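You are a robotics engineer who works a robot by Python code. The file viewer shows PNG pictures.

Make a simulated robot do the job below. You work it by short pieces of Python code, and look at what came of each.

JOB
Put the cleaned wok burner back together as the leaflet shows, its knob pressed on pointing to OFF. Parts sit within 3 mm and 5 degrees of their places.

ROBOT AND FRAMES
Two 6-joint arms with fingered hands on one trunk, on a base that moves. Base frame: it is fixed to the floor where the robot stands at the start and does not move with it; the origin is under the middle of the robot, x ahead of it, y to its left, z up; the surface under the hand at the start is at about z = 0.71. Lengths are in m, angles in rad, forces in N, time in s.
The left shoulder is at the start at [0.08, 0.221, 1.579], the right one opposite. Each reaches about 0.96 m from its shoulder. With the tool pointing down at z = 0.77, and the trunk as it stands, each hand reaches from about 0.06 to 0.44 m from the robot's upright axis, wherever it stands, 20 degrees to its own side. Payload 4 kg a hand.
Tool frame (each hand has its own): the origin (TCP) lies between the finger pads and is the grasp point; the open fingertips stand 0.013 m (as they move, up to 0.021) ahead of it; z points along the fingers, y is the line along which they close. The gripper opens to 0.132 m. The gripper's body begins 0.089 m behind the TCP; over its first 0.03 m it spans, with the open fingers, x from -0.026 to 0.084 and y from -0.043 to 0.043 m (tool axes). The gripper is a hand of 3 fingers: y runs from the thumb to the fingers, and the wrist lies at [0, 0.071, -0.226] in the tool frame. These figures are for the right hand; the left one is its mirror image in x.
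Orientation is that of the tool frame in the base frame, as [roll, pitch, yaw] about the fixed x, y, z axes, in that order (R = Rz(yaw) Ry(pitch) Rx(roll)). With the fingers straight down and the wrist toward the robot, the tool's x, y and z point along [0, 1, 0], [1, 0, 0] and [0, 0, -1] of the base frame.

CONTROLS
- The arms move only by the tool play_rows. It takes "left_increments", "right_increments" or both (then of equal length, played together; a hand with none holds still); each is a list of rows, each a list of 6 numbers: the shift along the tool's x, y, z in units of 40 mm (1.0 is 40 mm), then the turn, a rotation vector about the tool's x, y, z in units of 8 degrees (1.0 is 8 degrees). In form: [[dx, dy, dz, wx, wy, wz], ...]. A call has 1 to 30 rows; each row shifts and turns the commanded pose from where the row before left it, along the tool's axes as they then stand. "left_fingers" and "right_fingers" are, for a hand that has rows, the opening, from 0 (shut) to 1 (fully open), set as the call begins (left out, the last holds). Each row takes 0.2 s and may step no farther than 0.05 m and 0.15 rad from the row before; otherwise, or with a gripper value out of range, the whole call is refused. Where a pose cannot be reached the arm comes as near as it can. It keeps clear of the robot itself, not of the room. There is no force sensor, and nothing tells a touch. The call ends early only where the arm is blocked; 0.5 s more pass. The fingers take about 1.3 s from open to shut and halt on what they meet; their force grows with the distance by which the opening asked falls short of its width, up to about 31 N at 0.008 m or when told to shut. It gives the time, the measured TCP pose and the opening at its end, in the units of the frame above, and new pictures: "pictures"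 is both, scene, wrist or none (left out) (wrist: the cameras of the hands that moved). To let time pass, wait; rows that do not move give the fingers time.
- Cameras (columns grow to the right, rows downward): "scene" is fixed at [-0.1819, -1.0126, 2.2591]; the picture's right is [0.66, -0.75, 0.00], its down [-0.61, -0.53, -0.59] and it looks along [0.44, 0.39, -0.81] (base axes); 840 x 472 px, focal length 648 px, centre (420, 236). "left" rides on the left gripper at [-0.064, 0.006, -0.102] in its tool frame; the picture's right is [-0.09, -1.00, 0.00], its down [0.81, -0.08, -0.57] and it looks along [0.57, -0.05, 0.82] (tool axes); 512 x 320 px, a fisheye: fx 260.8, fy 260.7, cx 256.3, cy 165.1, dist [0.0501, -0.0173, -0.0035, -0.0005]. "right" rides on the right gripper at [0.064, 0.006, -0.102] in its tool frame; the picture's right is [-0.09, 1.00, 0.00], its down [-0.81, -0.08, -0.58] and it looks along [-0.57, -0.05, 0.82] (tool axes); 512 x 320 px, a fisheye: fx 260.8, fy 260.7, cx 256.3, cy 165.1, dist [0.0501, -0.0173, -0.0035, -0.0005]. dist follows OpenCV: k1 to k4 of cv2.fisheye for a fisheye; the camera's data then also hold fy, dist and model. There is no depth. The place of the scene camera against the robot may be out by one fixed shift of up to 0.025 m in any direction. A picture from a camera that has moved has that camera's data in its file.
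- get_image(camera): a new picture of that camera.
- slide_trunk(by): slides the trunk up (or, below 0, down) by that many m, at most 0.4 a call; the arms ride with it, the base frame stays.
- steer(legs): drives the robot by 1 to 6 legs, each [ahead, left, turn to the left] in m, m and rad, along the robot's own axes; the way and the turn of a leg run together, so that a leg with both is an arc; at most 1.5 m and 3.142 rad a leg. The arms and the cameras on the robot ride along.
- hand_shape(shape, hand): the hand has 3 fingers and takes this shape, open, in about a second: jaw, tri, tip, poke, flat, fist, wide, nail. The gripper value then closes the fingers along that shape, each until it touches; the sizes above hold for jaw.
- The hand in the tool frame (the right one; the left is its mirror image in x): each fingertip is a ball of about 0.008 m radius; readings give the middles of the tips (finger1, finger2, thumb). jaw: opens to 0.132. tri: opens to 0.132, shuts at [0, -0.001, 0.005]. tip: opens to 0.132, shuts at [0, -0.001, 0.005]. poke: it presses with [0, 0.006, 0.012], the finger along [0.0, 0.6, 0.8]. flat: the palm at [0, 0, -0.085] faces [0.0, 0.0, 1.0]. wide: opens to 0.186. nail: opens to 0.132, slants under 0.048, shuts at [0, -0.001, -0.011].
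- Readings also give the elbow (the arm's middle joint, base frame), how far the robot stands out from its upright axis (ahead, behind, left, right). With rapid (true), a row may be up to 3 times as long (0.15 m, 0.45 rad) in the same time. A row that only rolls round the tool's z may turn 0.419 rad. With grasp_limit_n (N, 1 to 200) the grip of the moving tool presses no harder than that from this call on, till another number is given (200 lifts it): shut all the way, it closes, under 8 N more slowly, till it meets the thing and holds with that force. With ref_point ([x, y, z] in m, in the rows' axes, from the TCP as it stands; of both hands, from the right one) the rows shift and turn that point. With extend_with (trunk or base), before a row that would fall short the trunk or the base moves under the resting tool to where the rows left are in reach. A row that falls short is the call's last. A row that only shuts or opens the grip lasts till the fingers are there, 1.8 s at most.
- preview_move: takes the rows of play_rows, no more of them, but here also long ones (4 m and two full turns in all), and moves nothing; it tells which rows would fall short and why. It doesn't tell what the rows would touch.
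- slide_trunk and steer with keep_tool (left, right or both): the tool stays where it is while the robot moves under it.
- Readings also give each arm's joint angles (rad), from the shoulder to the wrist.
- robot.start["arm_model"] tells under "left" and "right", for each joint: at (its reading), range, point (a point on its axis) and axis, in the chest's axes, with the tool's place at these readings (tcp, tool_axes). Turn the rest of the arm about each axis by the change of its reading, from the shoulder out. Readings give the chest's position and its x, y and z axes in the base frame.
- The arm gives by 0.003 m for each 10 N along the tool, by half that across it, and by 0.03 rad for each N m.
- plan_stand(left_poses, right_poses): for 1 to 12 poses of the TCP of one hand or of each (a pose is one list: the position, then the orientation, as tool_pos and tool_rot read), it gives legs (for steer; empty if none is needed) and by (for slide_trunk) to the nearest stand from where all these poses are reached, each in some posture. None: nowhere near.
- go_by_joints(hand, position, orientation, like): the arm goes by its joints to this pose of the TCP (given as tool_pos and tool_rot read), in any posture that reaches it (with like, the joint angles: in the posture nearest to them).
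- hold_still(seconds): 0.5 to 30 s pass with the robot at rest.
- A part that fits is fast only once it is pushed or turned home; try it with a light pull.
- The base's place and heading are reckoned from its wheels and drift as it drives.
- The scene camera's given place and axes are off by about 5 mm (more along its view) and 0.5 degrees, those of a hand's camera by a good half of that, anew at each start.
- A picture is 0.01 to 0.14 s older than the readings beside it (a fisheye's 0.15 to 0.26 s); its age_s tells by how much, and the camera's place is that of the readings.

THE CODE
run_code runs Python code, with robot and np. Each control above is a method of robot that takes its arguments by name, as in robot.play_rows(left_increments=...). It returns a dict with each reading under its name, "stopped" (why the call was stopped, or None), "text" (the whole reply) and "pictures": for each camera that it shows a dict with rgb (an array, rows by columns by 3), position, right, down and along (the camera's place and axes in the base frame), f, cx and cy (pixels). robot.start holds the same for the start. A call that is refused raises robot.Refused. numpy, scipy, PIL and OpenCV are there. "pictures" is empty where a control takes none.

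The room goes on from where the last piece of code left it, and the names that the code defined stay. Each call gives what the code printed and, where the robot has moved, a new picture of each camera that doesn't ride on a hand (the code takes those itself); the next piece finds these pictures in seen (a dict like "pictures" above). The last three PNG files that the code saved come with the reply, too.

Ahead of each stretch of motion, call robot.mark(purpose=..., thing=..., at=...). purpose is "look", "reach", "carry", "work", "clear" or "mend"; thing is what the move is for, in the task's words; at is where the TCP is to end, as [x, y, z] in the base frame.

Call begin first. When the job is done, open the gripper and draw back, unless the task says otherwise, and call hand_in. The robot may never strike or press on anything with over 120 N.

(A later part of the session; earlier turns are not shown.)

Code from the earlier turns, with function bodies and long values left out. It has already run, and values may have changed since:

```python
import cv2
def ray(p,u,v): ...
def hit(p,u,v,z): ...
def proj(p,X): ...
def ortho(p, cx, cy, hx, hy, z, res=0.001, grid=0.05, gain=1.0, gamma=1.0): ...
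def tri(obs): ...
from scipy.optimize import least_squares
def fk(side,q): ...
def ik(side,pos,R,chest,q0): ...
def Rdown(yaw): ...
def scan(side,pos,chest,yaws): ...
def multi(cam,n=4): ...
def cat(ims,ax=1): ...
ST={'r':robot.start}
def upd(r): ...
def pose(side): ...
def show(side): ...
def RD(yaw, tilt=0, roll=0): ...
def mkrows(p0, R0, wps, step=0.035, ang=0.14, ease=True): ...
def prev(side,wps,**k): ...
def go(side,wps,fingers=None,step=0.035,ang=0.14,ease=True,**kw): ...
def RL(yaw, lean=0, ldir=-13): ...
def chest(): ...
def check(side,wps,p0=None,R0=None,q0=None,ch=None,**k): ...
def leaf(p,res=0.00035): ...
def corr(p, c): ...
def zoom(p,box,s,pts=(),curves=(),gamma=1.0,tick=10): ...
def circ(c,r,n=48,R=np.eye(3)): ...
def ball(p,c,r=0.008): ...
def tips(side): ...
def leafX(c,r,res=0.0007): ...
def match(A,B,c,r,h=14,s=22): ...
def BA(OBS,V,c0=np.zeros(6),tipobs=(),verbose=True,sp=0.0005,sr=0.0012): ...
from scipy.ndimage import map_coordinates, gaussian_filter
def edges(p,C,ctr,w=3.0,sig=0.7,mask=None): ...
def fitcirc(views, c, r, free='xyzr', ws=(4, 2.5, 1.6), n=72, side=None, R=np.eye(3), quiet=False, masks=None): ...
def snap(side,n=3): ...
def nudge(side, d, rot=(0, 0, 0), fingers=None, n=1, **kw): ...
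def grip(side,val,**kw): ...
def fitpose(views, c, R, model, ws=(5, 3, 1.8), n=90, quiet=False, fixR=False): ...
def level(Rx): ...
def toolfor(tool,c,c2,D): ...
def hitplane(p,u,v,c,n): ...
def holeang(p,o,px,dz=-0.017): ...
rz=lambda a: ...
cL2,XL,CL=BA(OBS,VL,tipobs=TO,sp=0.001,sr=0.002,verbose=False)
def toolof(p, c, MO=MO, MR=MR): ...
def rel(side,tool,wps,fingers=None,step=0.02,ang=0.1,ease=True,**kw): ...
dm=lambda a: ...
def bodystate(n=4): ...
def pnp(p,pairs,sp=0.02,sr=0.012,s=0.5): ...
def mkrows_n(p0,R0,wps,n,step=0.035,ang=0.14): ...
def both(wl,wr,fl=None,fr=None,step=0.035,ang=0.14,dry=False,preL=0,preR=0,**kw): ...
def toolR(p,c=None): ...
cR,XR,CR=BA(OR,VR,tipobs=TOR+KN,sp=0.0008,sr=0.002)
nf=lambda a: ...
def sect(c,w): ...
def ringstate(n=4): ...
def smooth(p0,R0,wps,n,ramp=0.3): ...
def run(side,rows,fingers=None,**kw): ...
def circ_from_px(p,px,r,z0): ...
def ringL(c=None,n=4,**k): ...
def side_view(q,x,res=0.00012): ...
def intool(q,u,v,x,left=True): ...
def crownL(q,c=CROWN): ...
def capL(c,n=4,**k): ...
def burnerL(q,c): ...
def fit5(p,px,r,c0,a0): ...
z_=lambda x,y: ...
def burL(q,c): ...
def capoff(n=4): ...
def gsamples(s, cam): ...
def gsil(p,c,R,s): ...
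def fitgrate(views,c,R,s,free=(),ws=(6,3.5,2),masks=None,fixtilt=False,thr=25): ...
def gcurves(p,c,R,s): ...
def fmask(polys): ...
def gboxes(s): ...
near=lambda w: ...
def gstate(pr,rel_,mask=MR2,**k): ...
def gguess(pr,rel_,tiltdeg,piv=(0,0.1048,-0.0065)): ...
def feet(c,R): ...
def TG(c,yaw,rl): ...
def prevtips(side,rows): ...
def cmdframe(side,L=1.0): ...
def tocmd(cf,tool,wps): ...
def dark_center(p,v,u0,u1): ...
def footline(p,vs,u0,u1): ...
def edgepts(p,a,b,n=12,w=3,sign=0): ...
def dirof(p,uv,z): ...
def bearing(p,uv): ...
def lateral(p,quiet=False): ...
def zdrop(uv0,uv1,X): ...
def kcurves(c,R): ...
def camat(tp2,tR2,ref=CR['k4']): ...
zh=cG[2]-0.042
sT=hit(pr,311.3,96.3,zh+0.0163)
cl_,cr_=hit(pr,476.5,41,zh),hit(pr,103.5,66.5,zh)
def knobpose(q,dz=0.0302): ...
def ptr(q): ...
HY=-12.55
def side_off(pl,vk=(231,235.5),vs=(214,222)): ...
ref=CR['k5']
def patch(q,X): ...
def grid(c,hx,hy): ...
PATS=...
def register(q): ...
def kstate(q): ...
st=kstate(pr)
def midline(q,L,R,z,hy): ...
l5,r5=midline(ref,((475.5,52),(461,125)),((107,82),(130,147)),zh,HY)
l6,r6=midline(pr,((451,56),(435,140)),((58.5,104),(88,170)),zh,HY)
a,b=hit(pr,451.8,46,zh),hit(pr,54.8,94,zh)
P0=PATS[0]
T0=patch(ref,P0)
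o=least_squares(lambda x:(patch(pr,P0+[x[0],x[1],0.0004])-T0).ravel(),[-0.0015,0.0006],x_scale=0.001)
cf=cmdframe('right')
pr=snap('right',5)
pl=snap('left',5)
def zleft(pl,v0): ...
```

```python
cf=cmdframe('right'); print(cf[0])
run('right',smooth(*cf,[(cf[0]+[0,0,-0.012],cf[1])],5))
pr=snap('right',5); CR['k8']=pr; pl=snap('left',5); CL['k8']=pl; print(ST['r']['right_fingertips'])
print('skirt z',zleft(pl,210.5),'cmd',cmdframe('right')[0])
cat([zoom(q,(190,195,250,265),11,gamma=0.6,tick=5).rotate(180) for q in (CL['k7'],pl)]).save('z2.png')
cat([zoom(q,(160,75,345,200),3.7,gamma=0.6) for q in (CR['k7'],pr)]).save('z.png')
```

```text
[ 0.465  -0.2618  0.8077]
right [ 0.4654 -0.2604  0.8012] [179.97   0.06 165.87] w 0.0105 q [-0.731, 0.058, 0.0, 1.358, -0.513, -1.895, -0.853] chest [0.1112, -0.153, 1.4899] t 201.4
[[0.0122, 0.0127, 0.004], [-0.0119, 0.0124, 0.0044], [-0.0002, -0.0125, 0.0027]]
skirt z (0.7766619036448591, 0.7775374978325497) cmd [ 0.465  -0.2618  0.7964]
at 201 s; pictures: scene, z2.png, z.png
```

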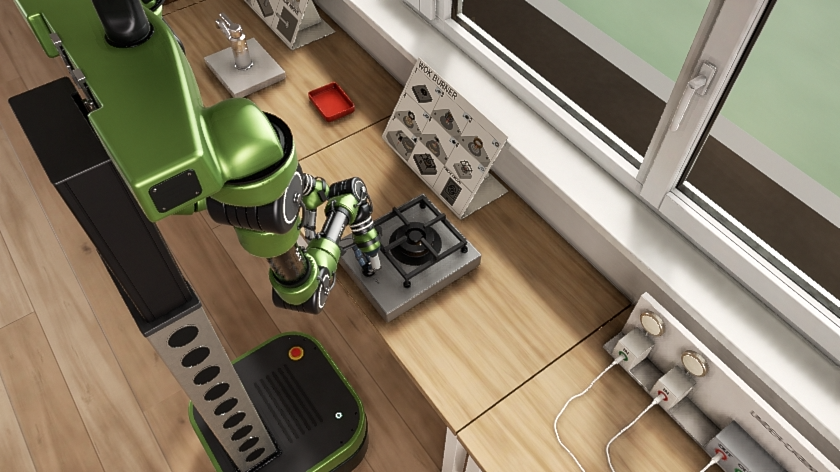

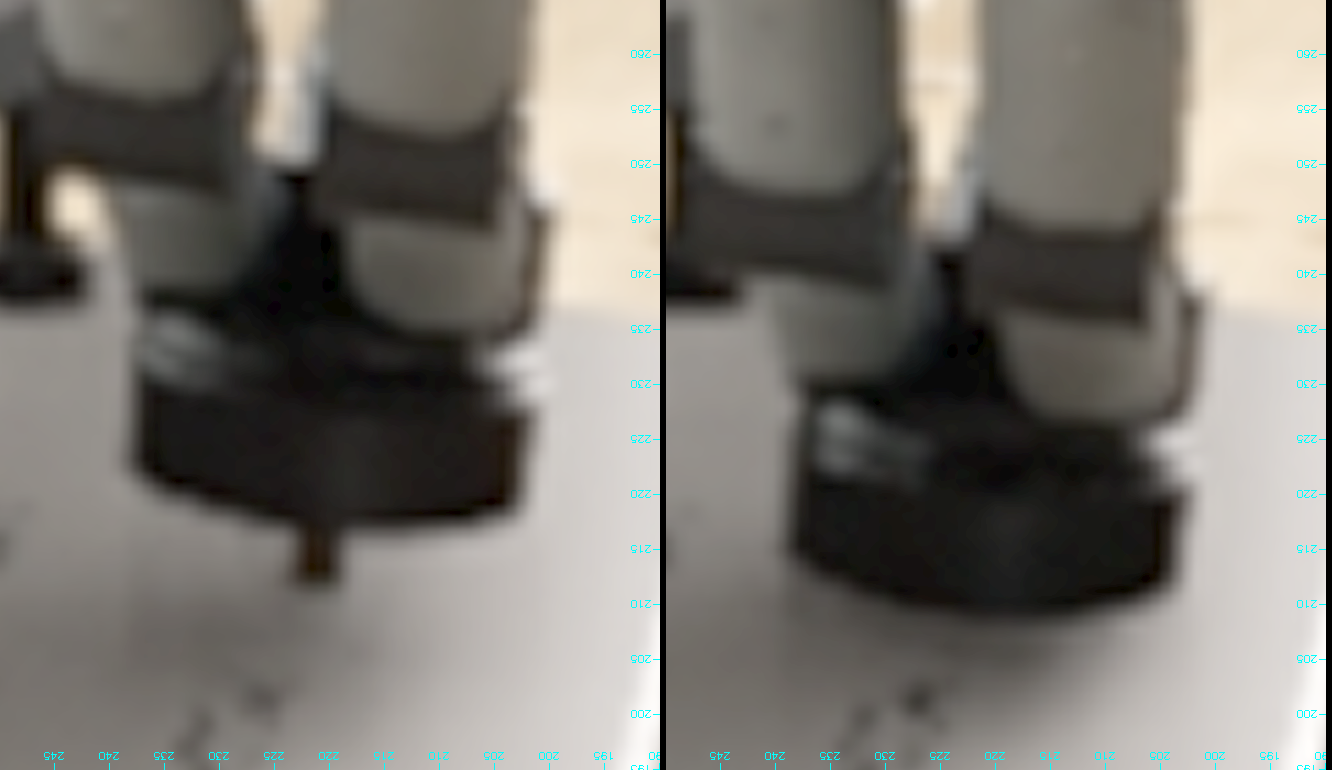

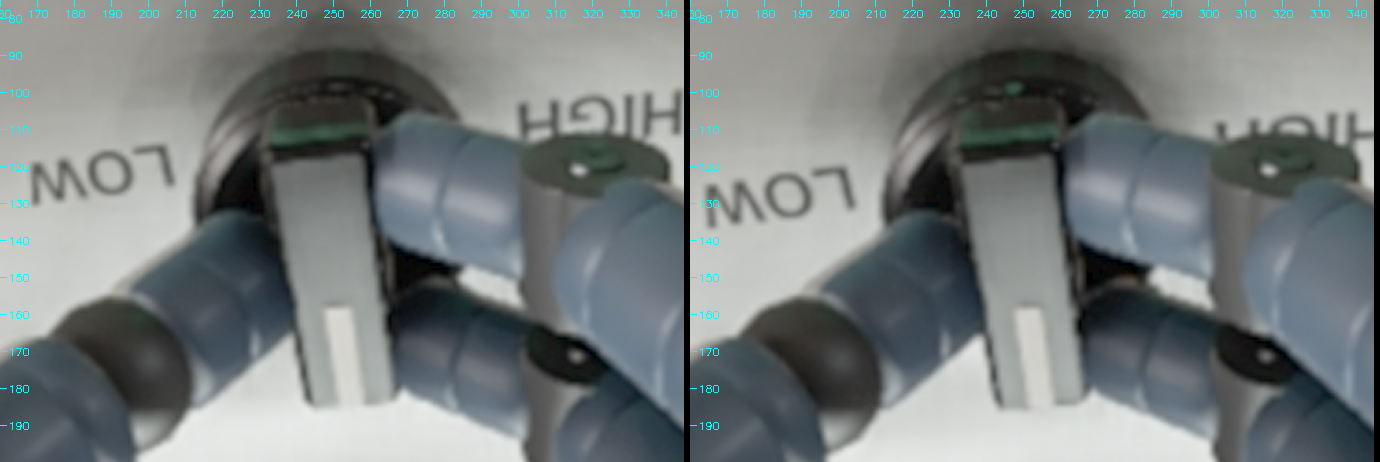

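```python
def skirt(pl,v0):
    g=gaussian_filter(pl['rgb'].astype(float).mean(2),0.5); zs=[]; vv=[]
    for u in np.arange(210,226,1.0):
        vs=np.arange(v0-4,v0+4,0.05); pr_=map_coordinates(g,[vs,np.full_like(vs,u)],order=3); v=vs[np.gradient(gaussian_filter(pr_,6,mode='nearest')).argmin()]
        d=ray(CL['k6'],u,v); p_=CL['k6']['position']; o=p_[:2]-[0.4655,-0.2584]; a=d[:2]@d[:2]; b=o@d[:2]; t=(-b-np.sqrt(max(b*b-a*(o@o-0.0198**2),0)))/a; zs.append(p_[2]+t*d[2]); vv.append(v)
    return round(float(np.mean(zs)),4),round(float(np.mean(vv)),2)
def bgshift(a,b):
    A=a['rgb'][170:205,290:345].astype(np.float32).mean(2); B=b['rgb'][170:205,290:345].astype(np.float32).mean(2)
    M=np.eye(2,3,dtype=np.float32); cv2.findTransformECC(A,B,M,cv2.MOTION_TRANSLATION); return M[:,2].round(2)
print(skirt(CL['k6'],226),skirt(CL['k7'],217),skirt(CL['k8'],209),bgshift(CL['k6'],CL['k7']),bgshift(CL['k6'],CL['k8']))
d=ray(CL['k6'],221.2,211.9); p_=CL['k6']['position']; print('hob z at the spindle foot',p_[2]+d[2]*(np.linalg.norm(p_[:2]-[0.4655,-0.2584])-0.0028)/np.linalg.norm(d[:2]))
cf=cmdframe('right')
run('right',smooth(*cf,[(cf[0]+[0,0,-0.005],cf[1])],3))
pr=snap('right',5); CR['k9']=pr; pl=snap('left',5); CL['k9']=pl; print(ST['r']['right_fingertips'])
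print('skirt z',skirt(pl,208.5),bgshift(CL['k6'],pl),'cmd',cmdframe('right')[0])
cat([zoom(q,(190,195,250,265),11,gamma=0.5,tick=5).rotate(180) for q in (CL['k8'],pl)]).save('z2.png')
cat([zoom(q,(160,75,345,200),3.7,gamma=0.6) for q in (CR['k8'],pr)]).save('z.png')
```

```text
(0.7913, 225.42) (0.7819, 216.26) (0.7738, 208.57) [-0.01  0.05] [ 0.26 -0.16]
hob z at the spindle foot 0.7714272170719736
right [ 0.4654 -0.2605  0.801 ] [179.97   0.11 165.87] w 0.011 q [-0.73, 0.059, 0.0, 1.354, -0.515, -1.894, -0.852] chest [0.1099, -0.1529, 1.4894] t 202.1
[[0.0122, 0.0127, 0.004], [-0.0119, 0.0124, 0.0044], [-0.0002, -0.0125, 0.0027]]
skirt z (0.7737, 208.42) [ 1.04 -0.69] cmd [ 0.465  -0.2618  0.7907]
at 202 s; pictures: scene, z2.png, z.png
```

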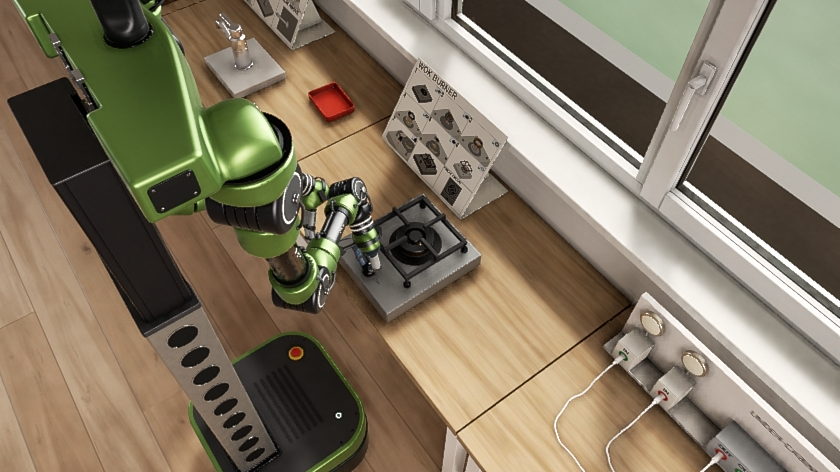

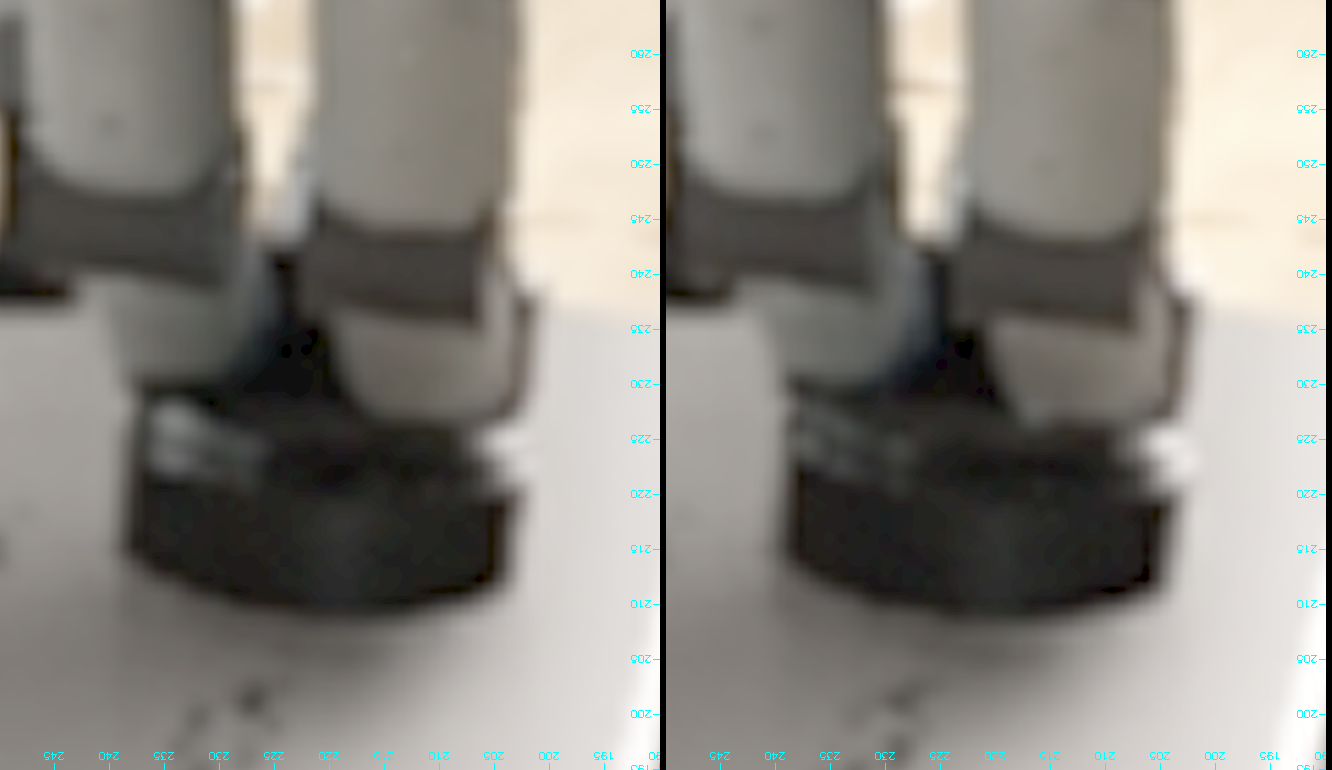

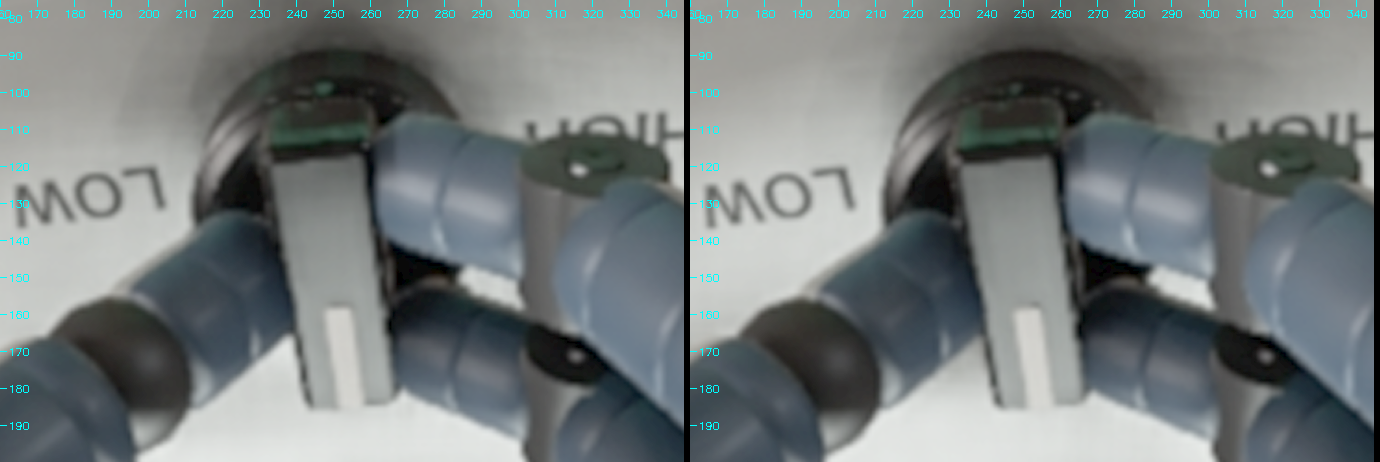

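```python
cf=cmdframe('right')
run('right',smooth(*cf,[(np.r_[cf[0][:2],0.8038],cf[1])],4))
pr=snap('right',5); CR['k10']=pr; pl=snap('left',5); CL['k10']=pl; print(ST['r']['right_fingertips'])
print('skirt z',skirt(pl,209.5),bgshift(CL['k6'],pl),'cmd',cmdframe('right')[0])
cat([zoom(q,(190,195,250,265),11,gamma=0.5,tick=5).rotate(180) for q in (CL['k8'],pl)]).save('z2.png')
cat([zoom(q,(160,75,345,200),3.7,gamma=0.6) for q in (CR['k9'],pr)]).save('z.png')
```

```text
right [ 0.4653 -0.2616  0.8023] [179.79  -0.06 165.87] w 0.0094 q [-0.728, 0.052, 0.0, 1.372, -0.513, -1.901, -0.86] chest [0.1124, -0.1527, 1.4881] t 203.3
[[0.0118, 0.0131, 0.0048], [-0.012, 0.0131, 0.0044], [-0.0002, -0.0125, 0.0027]]
skirt z (0.7748, 209.46) [-0.16  0.11] cmd [ 0.4651 -0.2614  0.8046]
at 203 s; pictures: scene, z2.png, z.png
```

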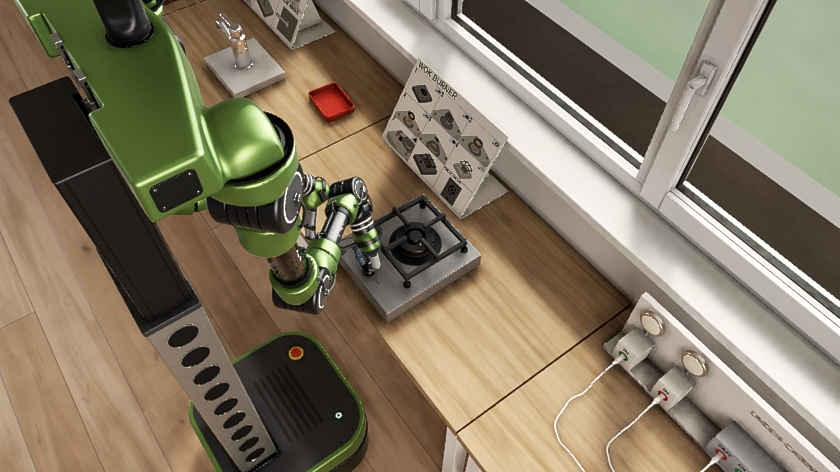

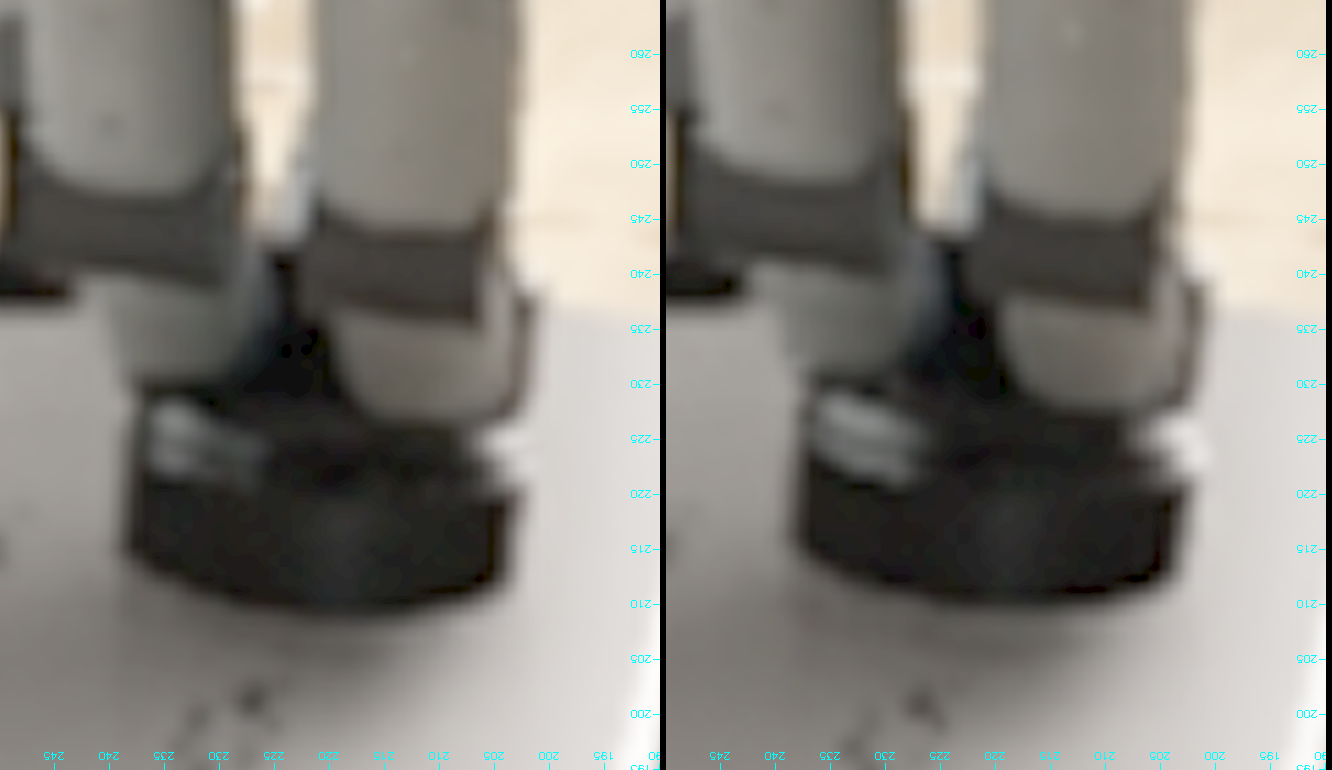

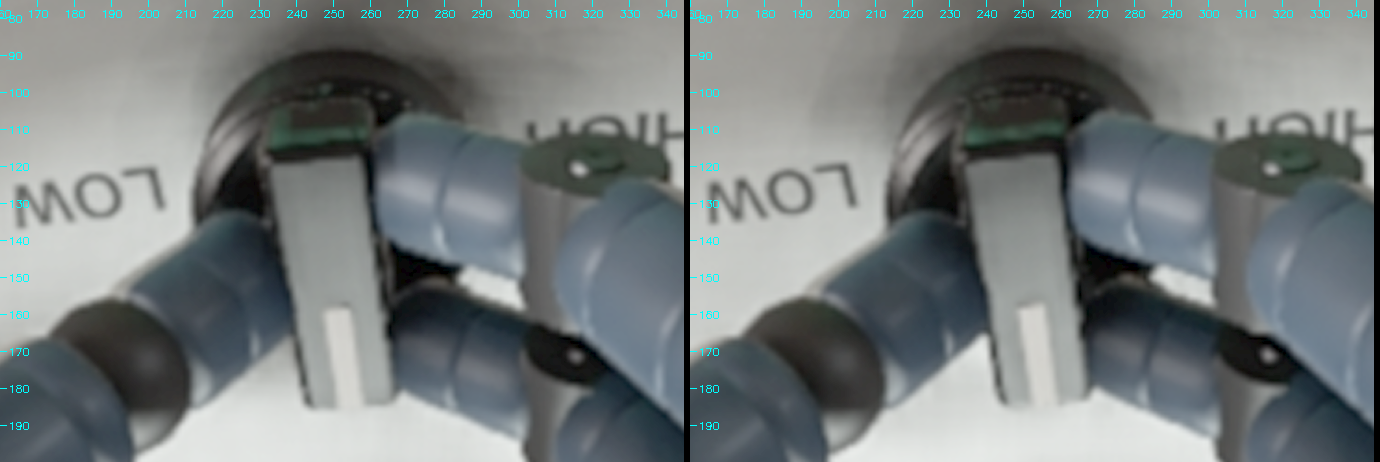

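```python
def sh(a,b,box):
    x0,y0,x1,y1=box; X,Y=np.meshgrid(np.arange(x0,x1,0.5),np.arange(y0,y1,0.5))
    ga=gaussian_filter(a['rgb'].astype(float).mean(2),0.7); gb=gaussian_filter(b['rgb'].astype(float).mean(2),0.7)
    A=map_coordinates(ga,[Y,X],order=3); Bm=np.stack([np.ones(X.size),(X-X.mean()).ravel(),(Y-Y.mean()).ravel()],1)
    def f(s):
        B=map_coordinates(gb,[Y+s[1],X+s[0]],order=3).ravel(); M=np.c_[B,Bm]; return M@np.linalg.lstsq(M,A.ravel(),rcond=None)[0]-A.ravel()
    return least_squares(f,[0.01,0.01],diff_step=1e-2,x_scale=1).x.round(2) if False else min((least_squares(f,s0,method='lm') for s0 in ([0.3,0.3],[-0.5,-0.5],[0.5,-0.7],[0.2,-1.5])),key=lambda o:o.cost).x.round(2)
for k in ('k7','k9','k10'):
    a,b=CL['k8'],CL[k]
    print(k,'L: HIGH',sh(a,b,(222,192,238,204)),'hob corner',sh(a,b,(176,226,194,242)),'socket',sh(a,b,(300,175,335,200)),'skirt',sh(a,b,(200,206,241,218)) if k!='k7' else '','knuckle',sh(a,b,(205,232,242,250)) if k!='k7' else '')
for k in ('k9','k10'):
    a,b=CR['k8'],CR[k]
    print(k,'R: LOW',sh(a,b,(160,116,208,140)),'knob base',sh(a,b,(215,84,282,104)),'mark',sh(a,b,(240,150,266,188)))
for k in ('k6','k7','k8','k9','k10'): print(k,ptr(CR[k]),np.degrees(np.arctan2(*toolR(CR[k])[1][[1,0],0]))-180+ptr(CR[k])[0])
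```

```text
k7 L: HIGH [-0.51  0.15] hob corner [-0.14 -0.04] socket [-0.34  0.09] skirt  knuckle 
k9 L: HIGH [1.16 0.01] hob corner [0.58 0.01] socket [ 0.79 -0.52] skirt [ 0.74 -0.15] knuckle [ 1.09 -0.56]
k10 L: HIGH [-0.45 -0.16] hob corner [-0.15 -0.05] socket [-0.45  0.12] skirt [-0.36  0.8 ] knuckle [-0.19  0.92]
k9 R: LOW [-0.11  0.09] knob base [ 0.01 -0.09] mark [-0.24  0.12]
k10 R: LOW [ 0.52 -0.89] knob base [ 0.76 -0.29] mark [ 0.99 -0.76]
k6 (1.5996352092520165, -0.591364185618086) -12.63754323895098
k7 (1.0057676902034898, -0.6209278271141299) -13.141325221959315
k8 (0.9645010154145325, -0.6645556869063415) -13.161867760800584
k9 (0.9752547280428893, -0.7692138673886665) -13.303685160159725
k10 (1.0798422820060638, -0.18482448971967672) -13.066481742565037
at 203 s; pictures: none, as the robot has not moved
```

```python
cf=cmdframe('right')
run('right',smooth(*cf,[(cf[0]+[0,0,0.003],cf[1])],2))
pr=snap('right',5); CR['k11']=pr; pl=snap('left',5); CL['k11']=pl; print(ST['r']['right_fingertips'],cmdframe('right')[0])
a,b=CL['k10'],pl
print('L: HIGH',sh(a,b,(222,192,238,204)),'hob corner',sh(a,b,(176,226,194,242)),'socket',sh(a,b,(300,175,335,200)),'skirt',sh(a,b,(200,206,241,218)),'knuckle',sh(a,b,(205,232,242,250)))
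a,b=CR['k10'],pr
print('R: LOW',sh(a,b,(160,116,208,140)),'knob base',sh(a,b,(215,84,282,104)),'mark',sh(a,b,(240,150,266,188)))
cat([zoom(q,(190,195,250,265),11,gamma=0.5,tick=5).rotate(180) for q in (CL['k10'],pl)]).save('z2.png')
cat([zoom(q,(160,75,345,200),3.7,gamma=0.6) for q in (CR['k10'],pr)]).save('z.png')
```

```text
right [ 0.4658 -0.2615  0.8086] [179.79   0.06 165.87] w 0.009 q [-0.728, 0.049, 0.0, 1.389, -0.517, -1.913, -0.867] chest [0.1126, -0.1524, 1.4891] t 204.1
[[0.0118, 0.0131, 0.0048], [-0.012, 0.0131, 0.0044], [-0.0001, -0.0106, 0.0028]] [ 0.465  -0.2617  0.8077]
L: HIGH [0.03 0.11] hob corner [-0.19 -0.29] socket [-0.36 -0.42] skirt [-0.51  3.14] knuckle [-0.13  2.87]
R: LOW [ 2.14 -4.18] knob base [ 0.13 -0.2 ] mark [ 0.91 -0.29]
at 204 s; pictures: scene, z2.png, z.png
```

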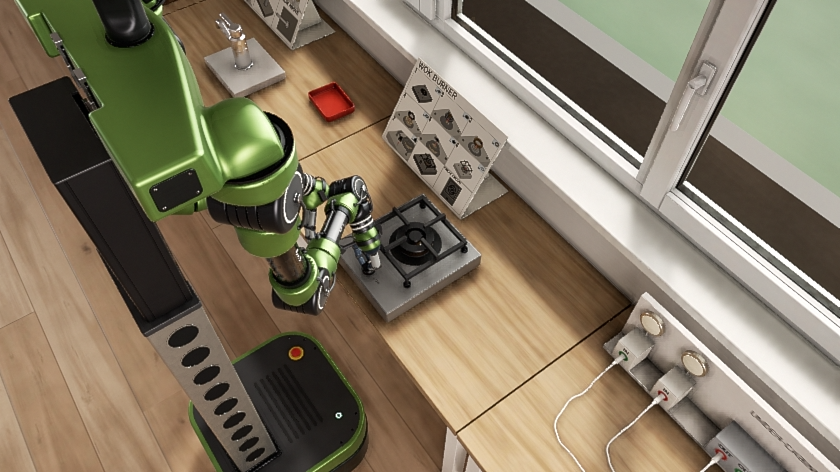

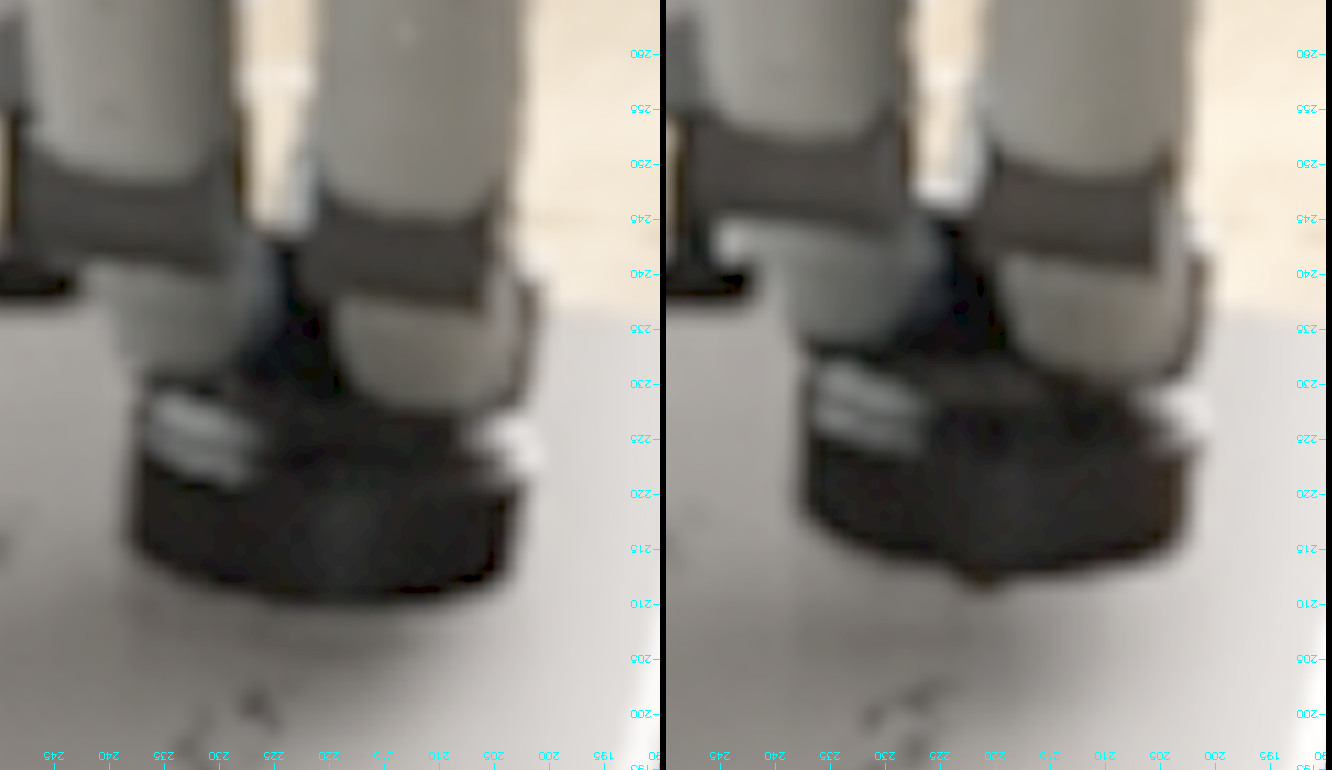

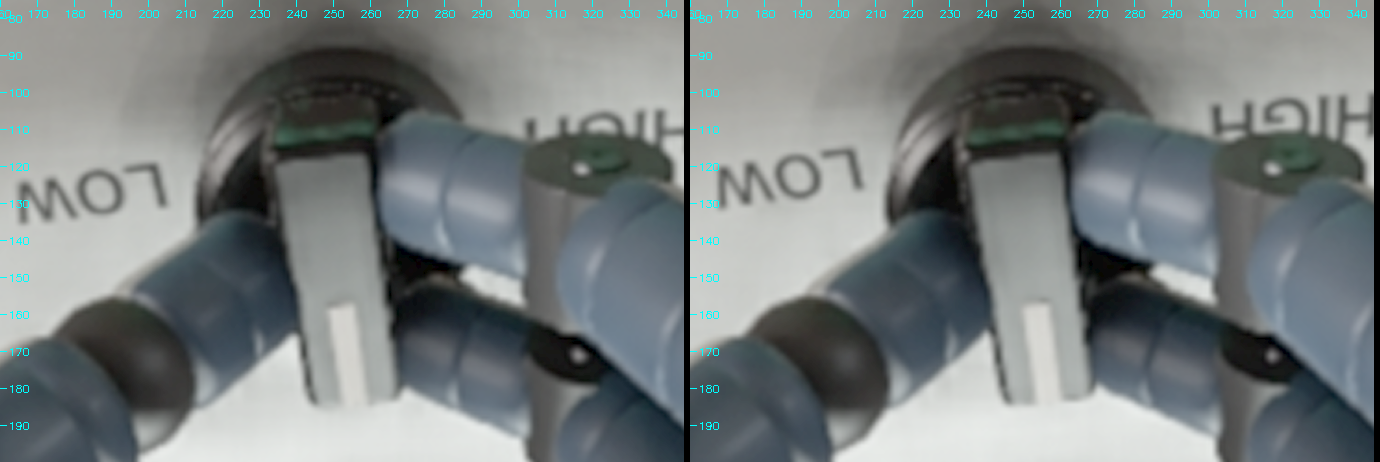

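```python
pr=snap('right',5); CR['k12']=pr; pl=snap('left',5); CL['k12']=pl
for k in ('k5','k6','k7','k8','k9','k10','k11','k12'): print(k,'cam tcp',toolR(CR[k])[0].round(4),'read',CR[k]['tool'][0].round(4),'left cam',CL[k]['position'].round(4))
a,b=CL['k11'],pl
print('L: HIGH',sh(a,b,(222,192,238,204)),'hob corner',sh(a,b,(176,226,194,242)),'socket',sh(a,b,(300,175,335,200)),'skirt',sh(a,b,(200,206,241,222)),'knuckle',sh(a,b,(205,232,242,250)))
a,b=CR['k11'],pr
print('R: LOW',sh(a,b,(160,110,208,140)),'knob base',sh(a,b,(215,84,282,104)),'mark',sh(a,b,(240,150,266,188)))
def ecc(a,b,box,init):
    x0,y0,x1,y1=box; X,Y=np.meshgrid(np.arange(x0,x1,0.5),np.arange(y0,y1,0.5))
    ga=gaussian_filter(a['rgb'].astype(float).mean(2),0.7); gb=gaussian_filter(b['rgb'].astype(float).mean(2),0.7)
    A=map_coordinates(ga,[Y,X],order=3); Bm=np.stack([np.ones(X.size),(X-X.mean()).ravel(),(Y-Y.mean()).ravel()],1)
    def f(s):
        B=map_coordinates(gb,[Y+s[1],X+s[0]],order=3).ravel(); M=np.c_[B,Bm]; return M@np.linalg.lstsq(M,A.ravel(),rcond=None)[0]-A.ravel()
    return least_squares(f,init,method='lm').x.round(2)
print('k8->k7 LOW',ecc(CR['k8'],CR['k7'],(160,116,208,140),[4,-6]),'k8->k12',ecc(CR['k8'],pr,(160,116,208,140),[2,-4]))
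print('k8->k7 knuckle',ecc(CL['k8'],CL['k7'],(205,232,242,250),[-1,7.5]),'k8->k12',ecc(CL['k8'],pl,(205,232,242,250),[-0.5,4]))
cat([zoom(q,(190,195,250,265),7.5,gamma=0.5,tick=5).rotate(180) for q in (CL['k8'],CL['k11'],pl)]).save('z2.png')
```

```text
k5 cam tcp [ 0.4634 -0.2979  0.8353] read [ 0.4619 -0.2967  0.8363] left cam [0.4841 0.008  0.8622]
k6 cam tcp [ 0.4663 -0.2594  0.82  ] read [ 0.4652 -0.2595  0.82  ] left cam [0.4842 0.0081 0.8621]
k7 cam tcp [ 0.4658 -0.2626  0.8092] read [ 0.4646 -0.2605  0.8102] left cam [0.4842 0.0082 0.8621]
k8 cam tcp [ 0.4664 -0.2609  0.801 ] read [ 0.4654 -0.2604  0.8012] left cam [0.4829 0.0076 0.8601]
k9 cam tcp [ 0.4667 -0.2625  0.8014] read [ 0.4654 -0.2605  0.801 ] left cam [0.4813 0.0077 0.863 ]
k10 cam tcp [ 0.4661 -0.2614  0.8017] read [ 0.4653 -0.2616  0.8023] left cam [0.4829 0.0081 0.8616]
k11 cam tcp [ 0.4666 -0.2623  0.8079] read [ 0.4658 -0.2615  0.8086] left cam [0.4824 0.008  0.8617]
k12 cam tcp [ 0.4666 -0.2623  0.8079] read [ 0.4658 -0.2615  0.8086] left cam [0.4824 0.008  0.8617]
L: HIGH [ 0.01 -0.  ] hob corner [-0.01 -0.  ] socket [-0. -0.] skirt [ 0. -0.] knuckle [-0.  0.]
R: LOW [0. 0.] knob base [0. 0.] mark [-0. -0.]
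k8->k7 LOW [ 3.34 -6.04] k8->k12 [ 2.66 -5.07]
k8->k7 knuckle [-0.84  8.05] k8->k12 [-0.36  3.89]
at 204 s; pictures: z2.png
```

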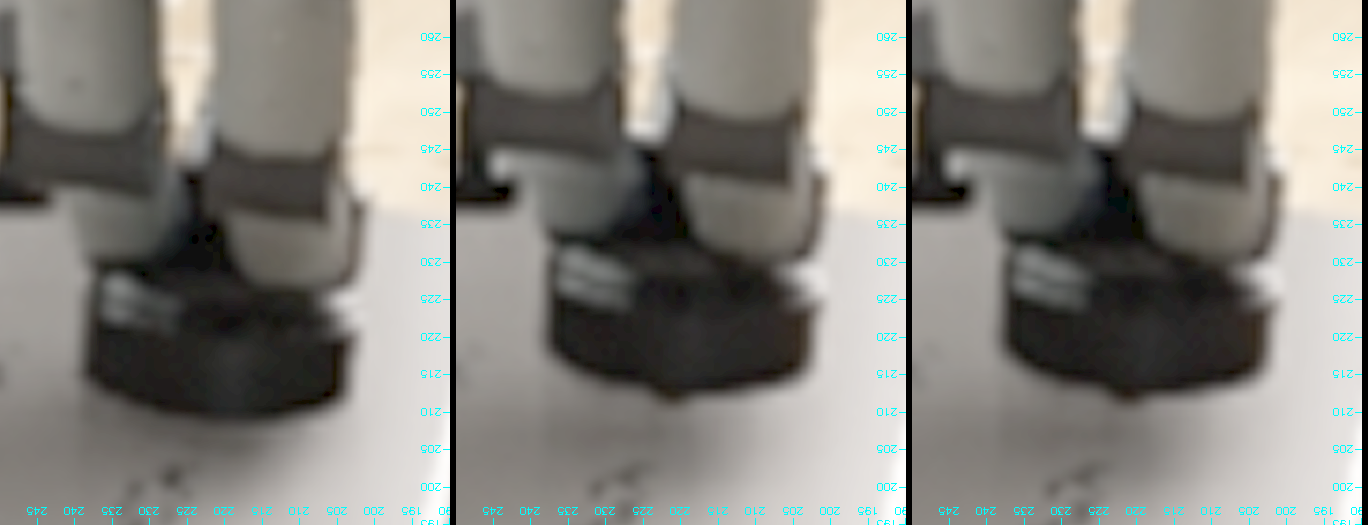

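```python
robot.mark(purpose='work',thing='knob',at=[0.4655,-0.2606,0.801])
cf=cmdframe('right')
run('right',smooth(*cf,[(np.r_[cf[0][:2]+[0,0.0004],0.7865],cf[1])],6)+[[0.]*6]*3)
print(ST['r']['stopped'])
pr=snap('right',5); CR['k13']=pr; pl=snap('left',5); CL['k13']=pl; print(ST['r']['right_fingertips'],cmdframe('right')[0],pr.get('age_s'),pl.get('age_s'))
a,b=CL['k9'],pl
print('L vs k9: HIGH',sh(a,b,(222,192,238,204)),'hob corner',sh(a,b,(176,226,194,242)),'socket',sh(a,b,(300,175,335,200)),'skirt',sh(a,b,(200,206,241,218)),'knuckle',sh(a,b,(205,232,242,250)))
a,b=CR['k9'],pr
print('R vs k9: LOW',sh(a,b,(160,116,208,140)),'knob base',sh(a,b,(215,84,282,104)),'mark',sh(a,b,(240,150,266,188)))
cat([zoom(q,(190,195,250,265),11,gamma=0.5,tick=5).rotate(180) for q in (CL['k9'],pl)]).save('z2.png')
cat([zoom(q,(160,75,345,200),3.7,gamma=0.6) for q in (CR['k9'],pr)]).save('z.png')
```

```text
right [ 0.4656 -0.2626  0.8008] [-179.97    0.23  165.76] w 0.0119 q [-0.73, 0.061, 0.0, 1.351, -0.515, -1.892, -0.85] chest [0.1095, -0.1523, 1.4892] t 206.0
None
[[0.0118, 0.0119, 0.0042], [-0.0117, 0.0115, 0.0042], [-0.0004, -0.012, 0.0039]] [ 0.4653 -0.261   0.7874] 0.168 0.213
L vs k9: HIGH [0.51 0.  ] hob corner [0.35 0.13] socket [0.77 0.01] skirt [ 0.57 -0.09] knuckle [ 0.94 -0.6 ]
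R vs k9: LOW [-0.19  0.15] knob base [-0.88  0.25] mark [-0.01  0.05]
at 206 s; pictures: scene, z2.png, z.png
```

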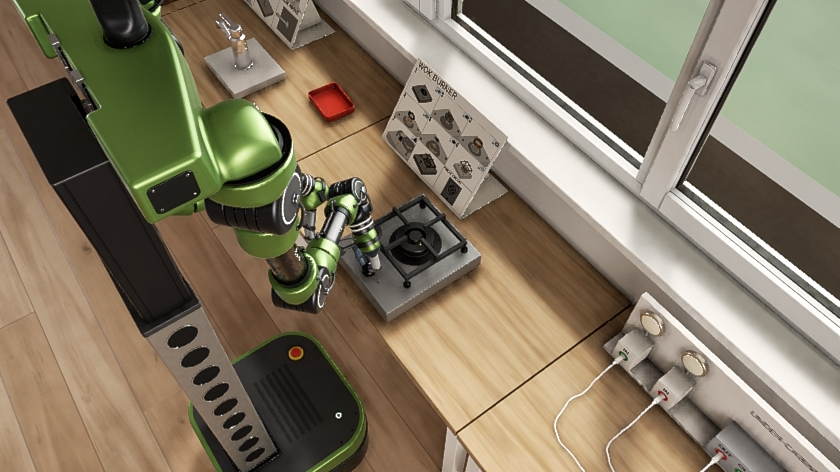

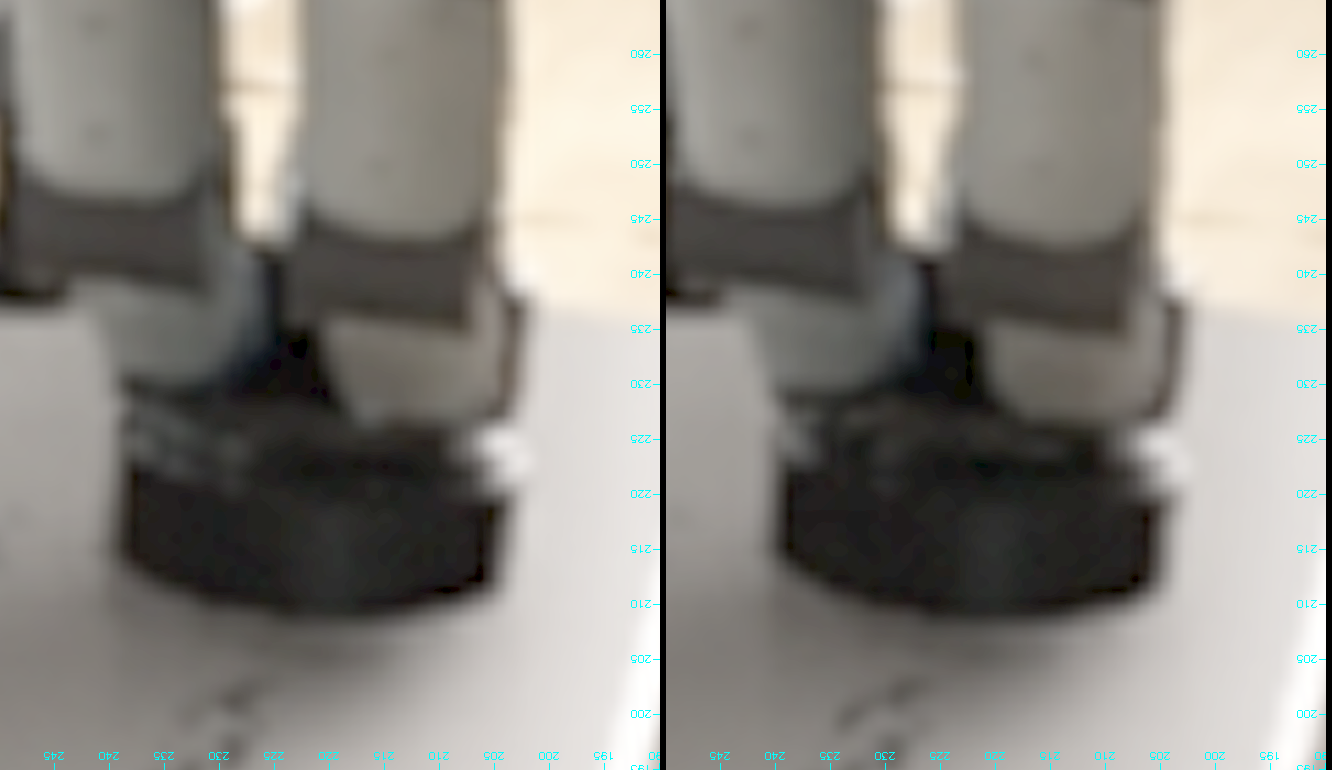

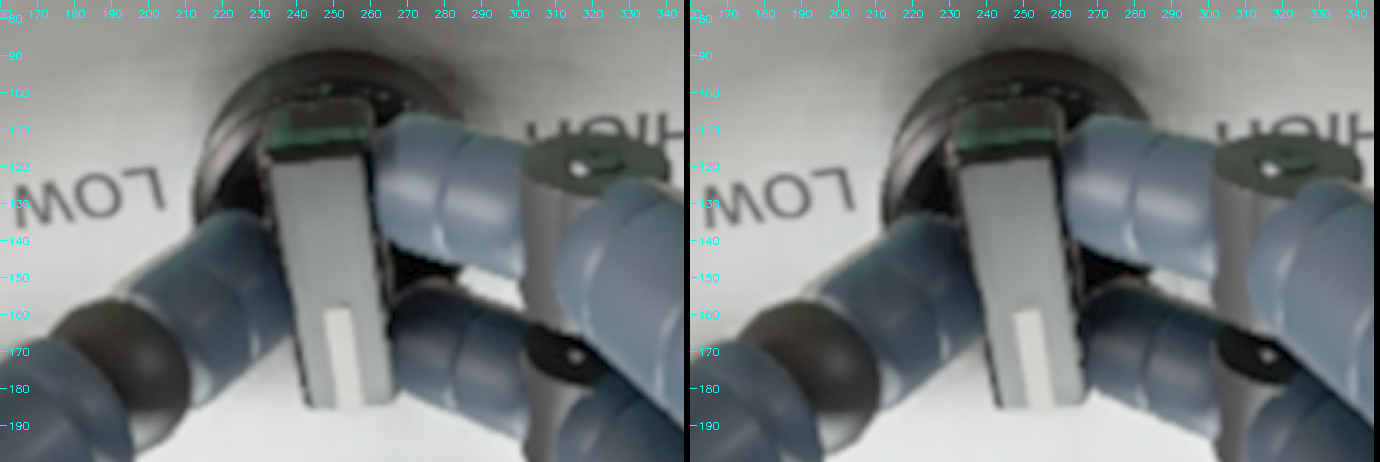

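```python
cf=cmdframe('right')
run('right',smooth(*cf,[(np.r_[cf[0][:2],0.8065],cf[1])],6)+[[0.]*6]*2,grasp_limit_n=2)
pr=snap('right',5); CR['k14']=pr; pl=snap('left',5); CL['k14']=pl; print(ST['r']['right_fingertips'],cmdframe('right')[0])
print('skirt',skirt(pl,210),'before',skirt(CL['k8'],209))
a,b=CL['k8'],pl
print('L vs k8: hob corner',sh(a,b,(176,226,194,242)),'socket',sh(a,b,(300,175,335,200)),'skirt',sh(a,b,(200,206,241,218)))
cat([zoom(q,(190,195,250,265),11,gamma=0.5,tick=5).rotate(180) for q in (CL['k8'],pl)]).save('z2.png')
cat([zoom(q,(160,75,345,200),3.7,gamma=0.6) for q in (CR['k13'],pr)]).save('z.png')
```

```text
right [ 0.4651 -0.2616  0.8039] [179.91   0.06 165.81] w 0.0096 q [-0.73, 0.051, 0.0, 1.381, -0.515, -1.906, -0.862] chest [0.1125, -0.1519, 1.4887] t 207.7
[[0.0124, 0.0138, 0.0045], [-0.0125, 0.0154, 0.0057], [0.0002, -0.0128, 0.0038]] [ 0.4654 -0.2617  0.8057]
skirt (0.7746, 209.31) before (0.7738, 208.57)
L vs k8: hob corner [-0.36 -0.14] socket [-0.85 -0.21] skirt [-0.76  0.49]
at 208 s; pictures: scene, z2.png, z.png
```

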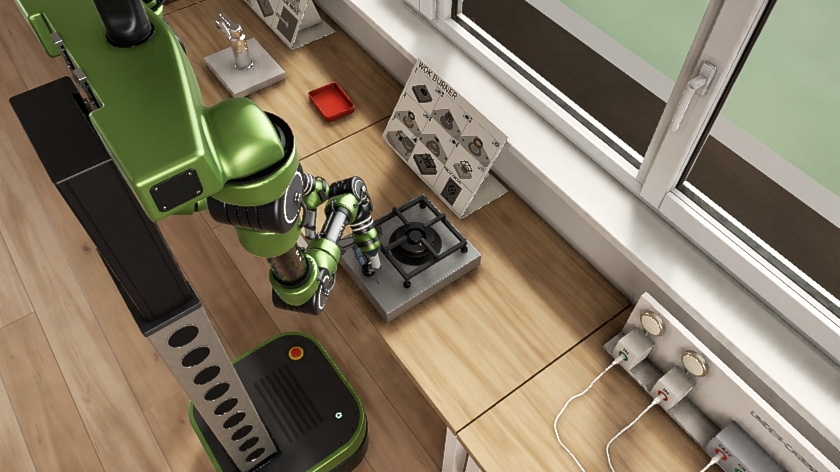

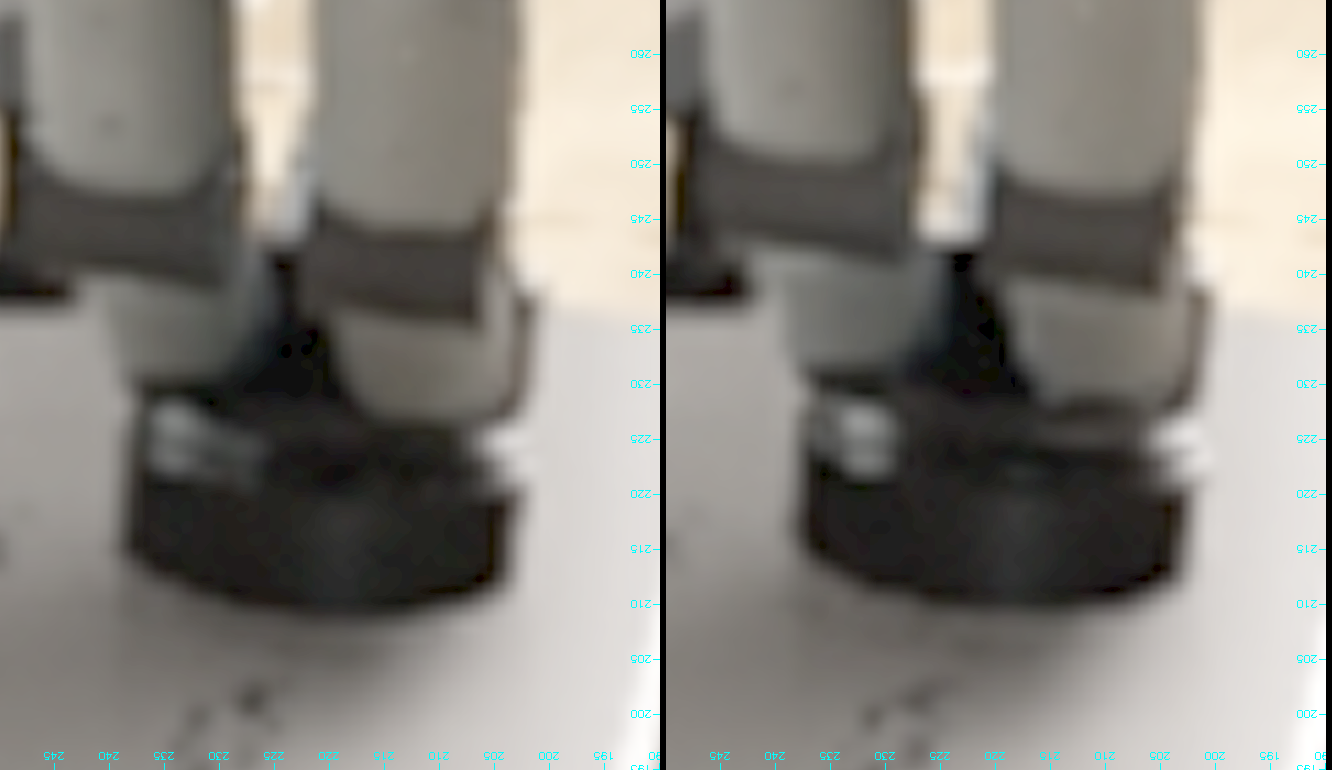

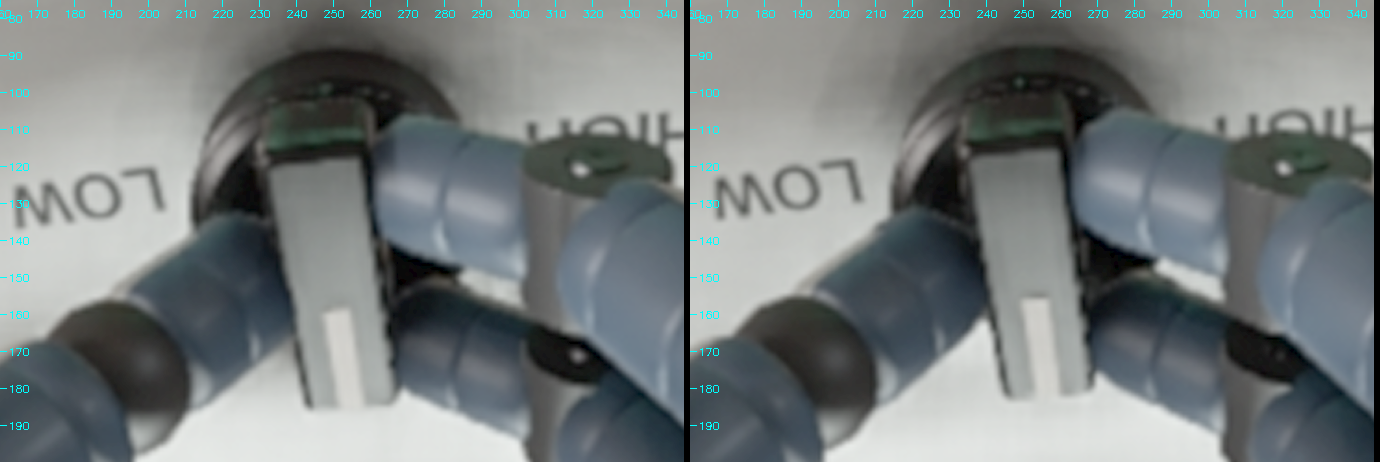

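```python
PF=np.array([0.40,-0.37,0.885]); RF=RD(200)
robot.mark(purpose='clear',thing='knob',at=[float(x) for x in PF])
cf=cmdframe('right')
wps=[(cf[0]+[0,-0.002,0.028],cf[1]),(np.array([0.445,-0.30,0.858]),RD(178)),(PF,RF)]
check('right',wps,step=0.02)
run('right',[[0.]*6]*1+smooth(*cf,wps,10)+[[0.]*6],fingers=1.0,grasp_limit_n=30)
pr=snap('right',6); CR['end']=pr; pl=snap('left',6); CL['end']=pl
print('skirt',skirt(pl,209),'pressed',skirt(CL['k8'],209))
a,b=CL['k8'],pl
print('L vs k8: hob corner',sh(a,b,(176,226,194,242)),'socket',sh(a,b,(300,175,335,200)),'skirt',sh(a,b,(200,206,241,218)))
zoom(pl,(165,160,490,295),4.2,gamma=0.6,tick=0).rotate(180).save('z2.png')
zoom(pr,(0,0,512,320),2.6,gamma=0.7,tick=20).save('z.png')
```

```text
10 0.08 0.04 0.05 0.08 0.12 0.17 0.22 0.29 0.36 0.40 | q [-0.54 -0.36  0.    2.   -0.7  -1.61 -1.64]
right [ 0.4006 -0.3699  0.8856] [ 179.74   -0.11 -159.91] w 0.1312 q [-0.552, -0.356, 0.0, 1.998, -0.696, -1.62, -1.628] chest [0.1113, -0.1533, 1.489] t 211.9
skirt (0.7746, 209.28) pressed (0.7738, 208.57)
L vs k8: hob corner [ 0.08 -0.1 ] socket [ 0.22 -0.46] skirt [0.02 0.35]
at 212 s; pictures: scene, z2.png, z.png
```

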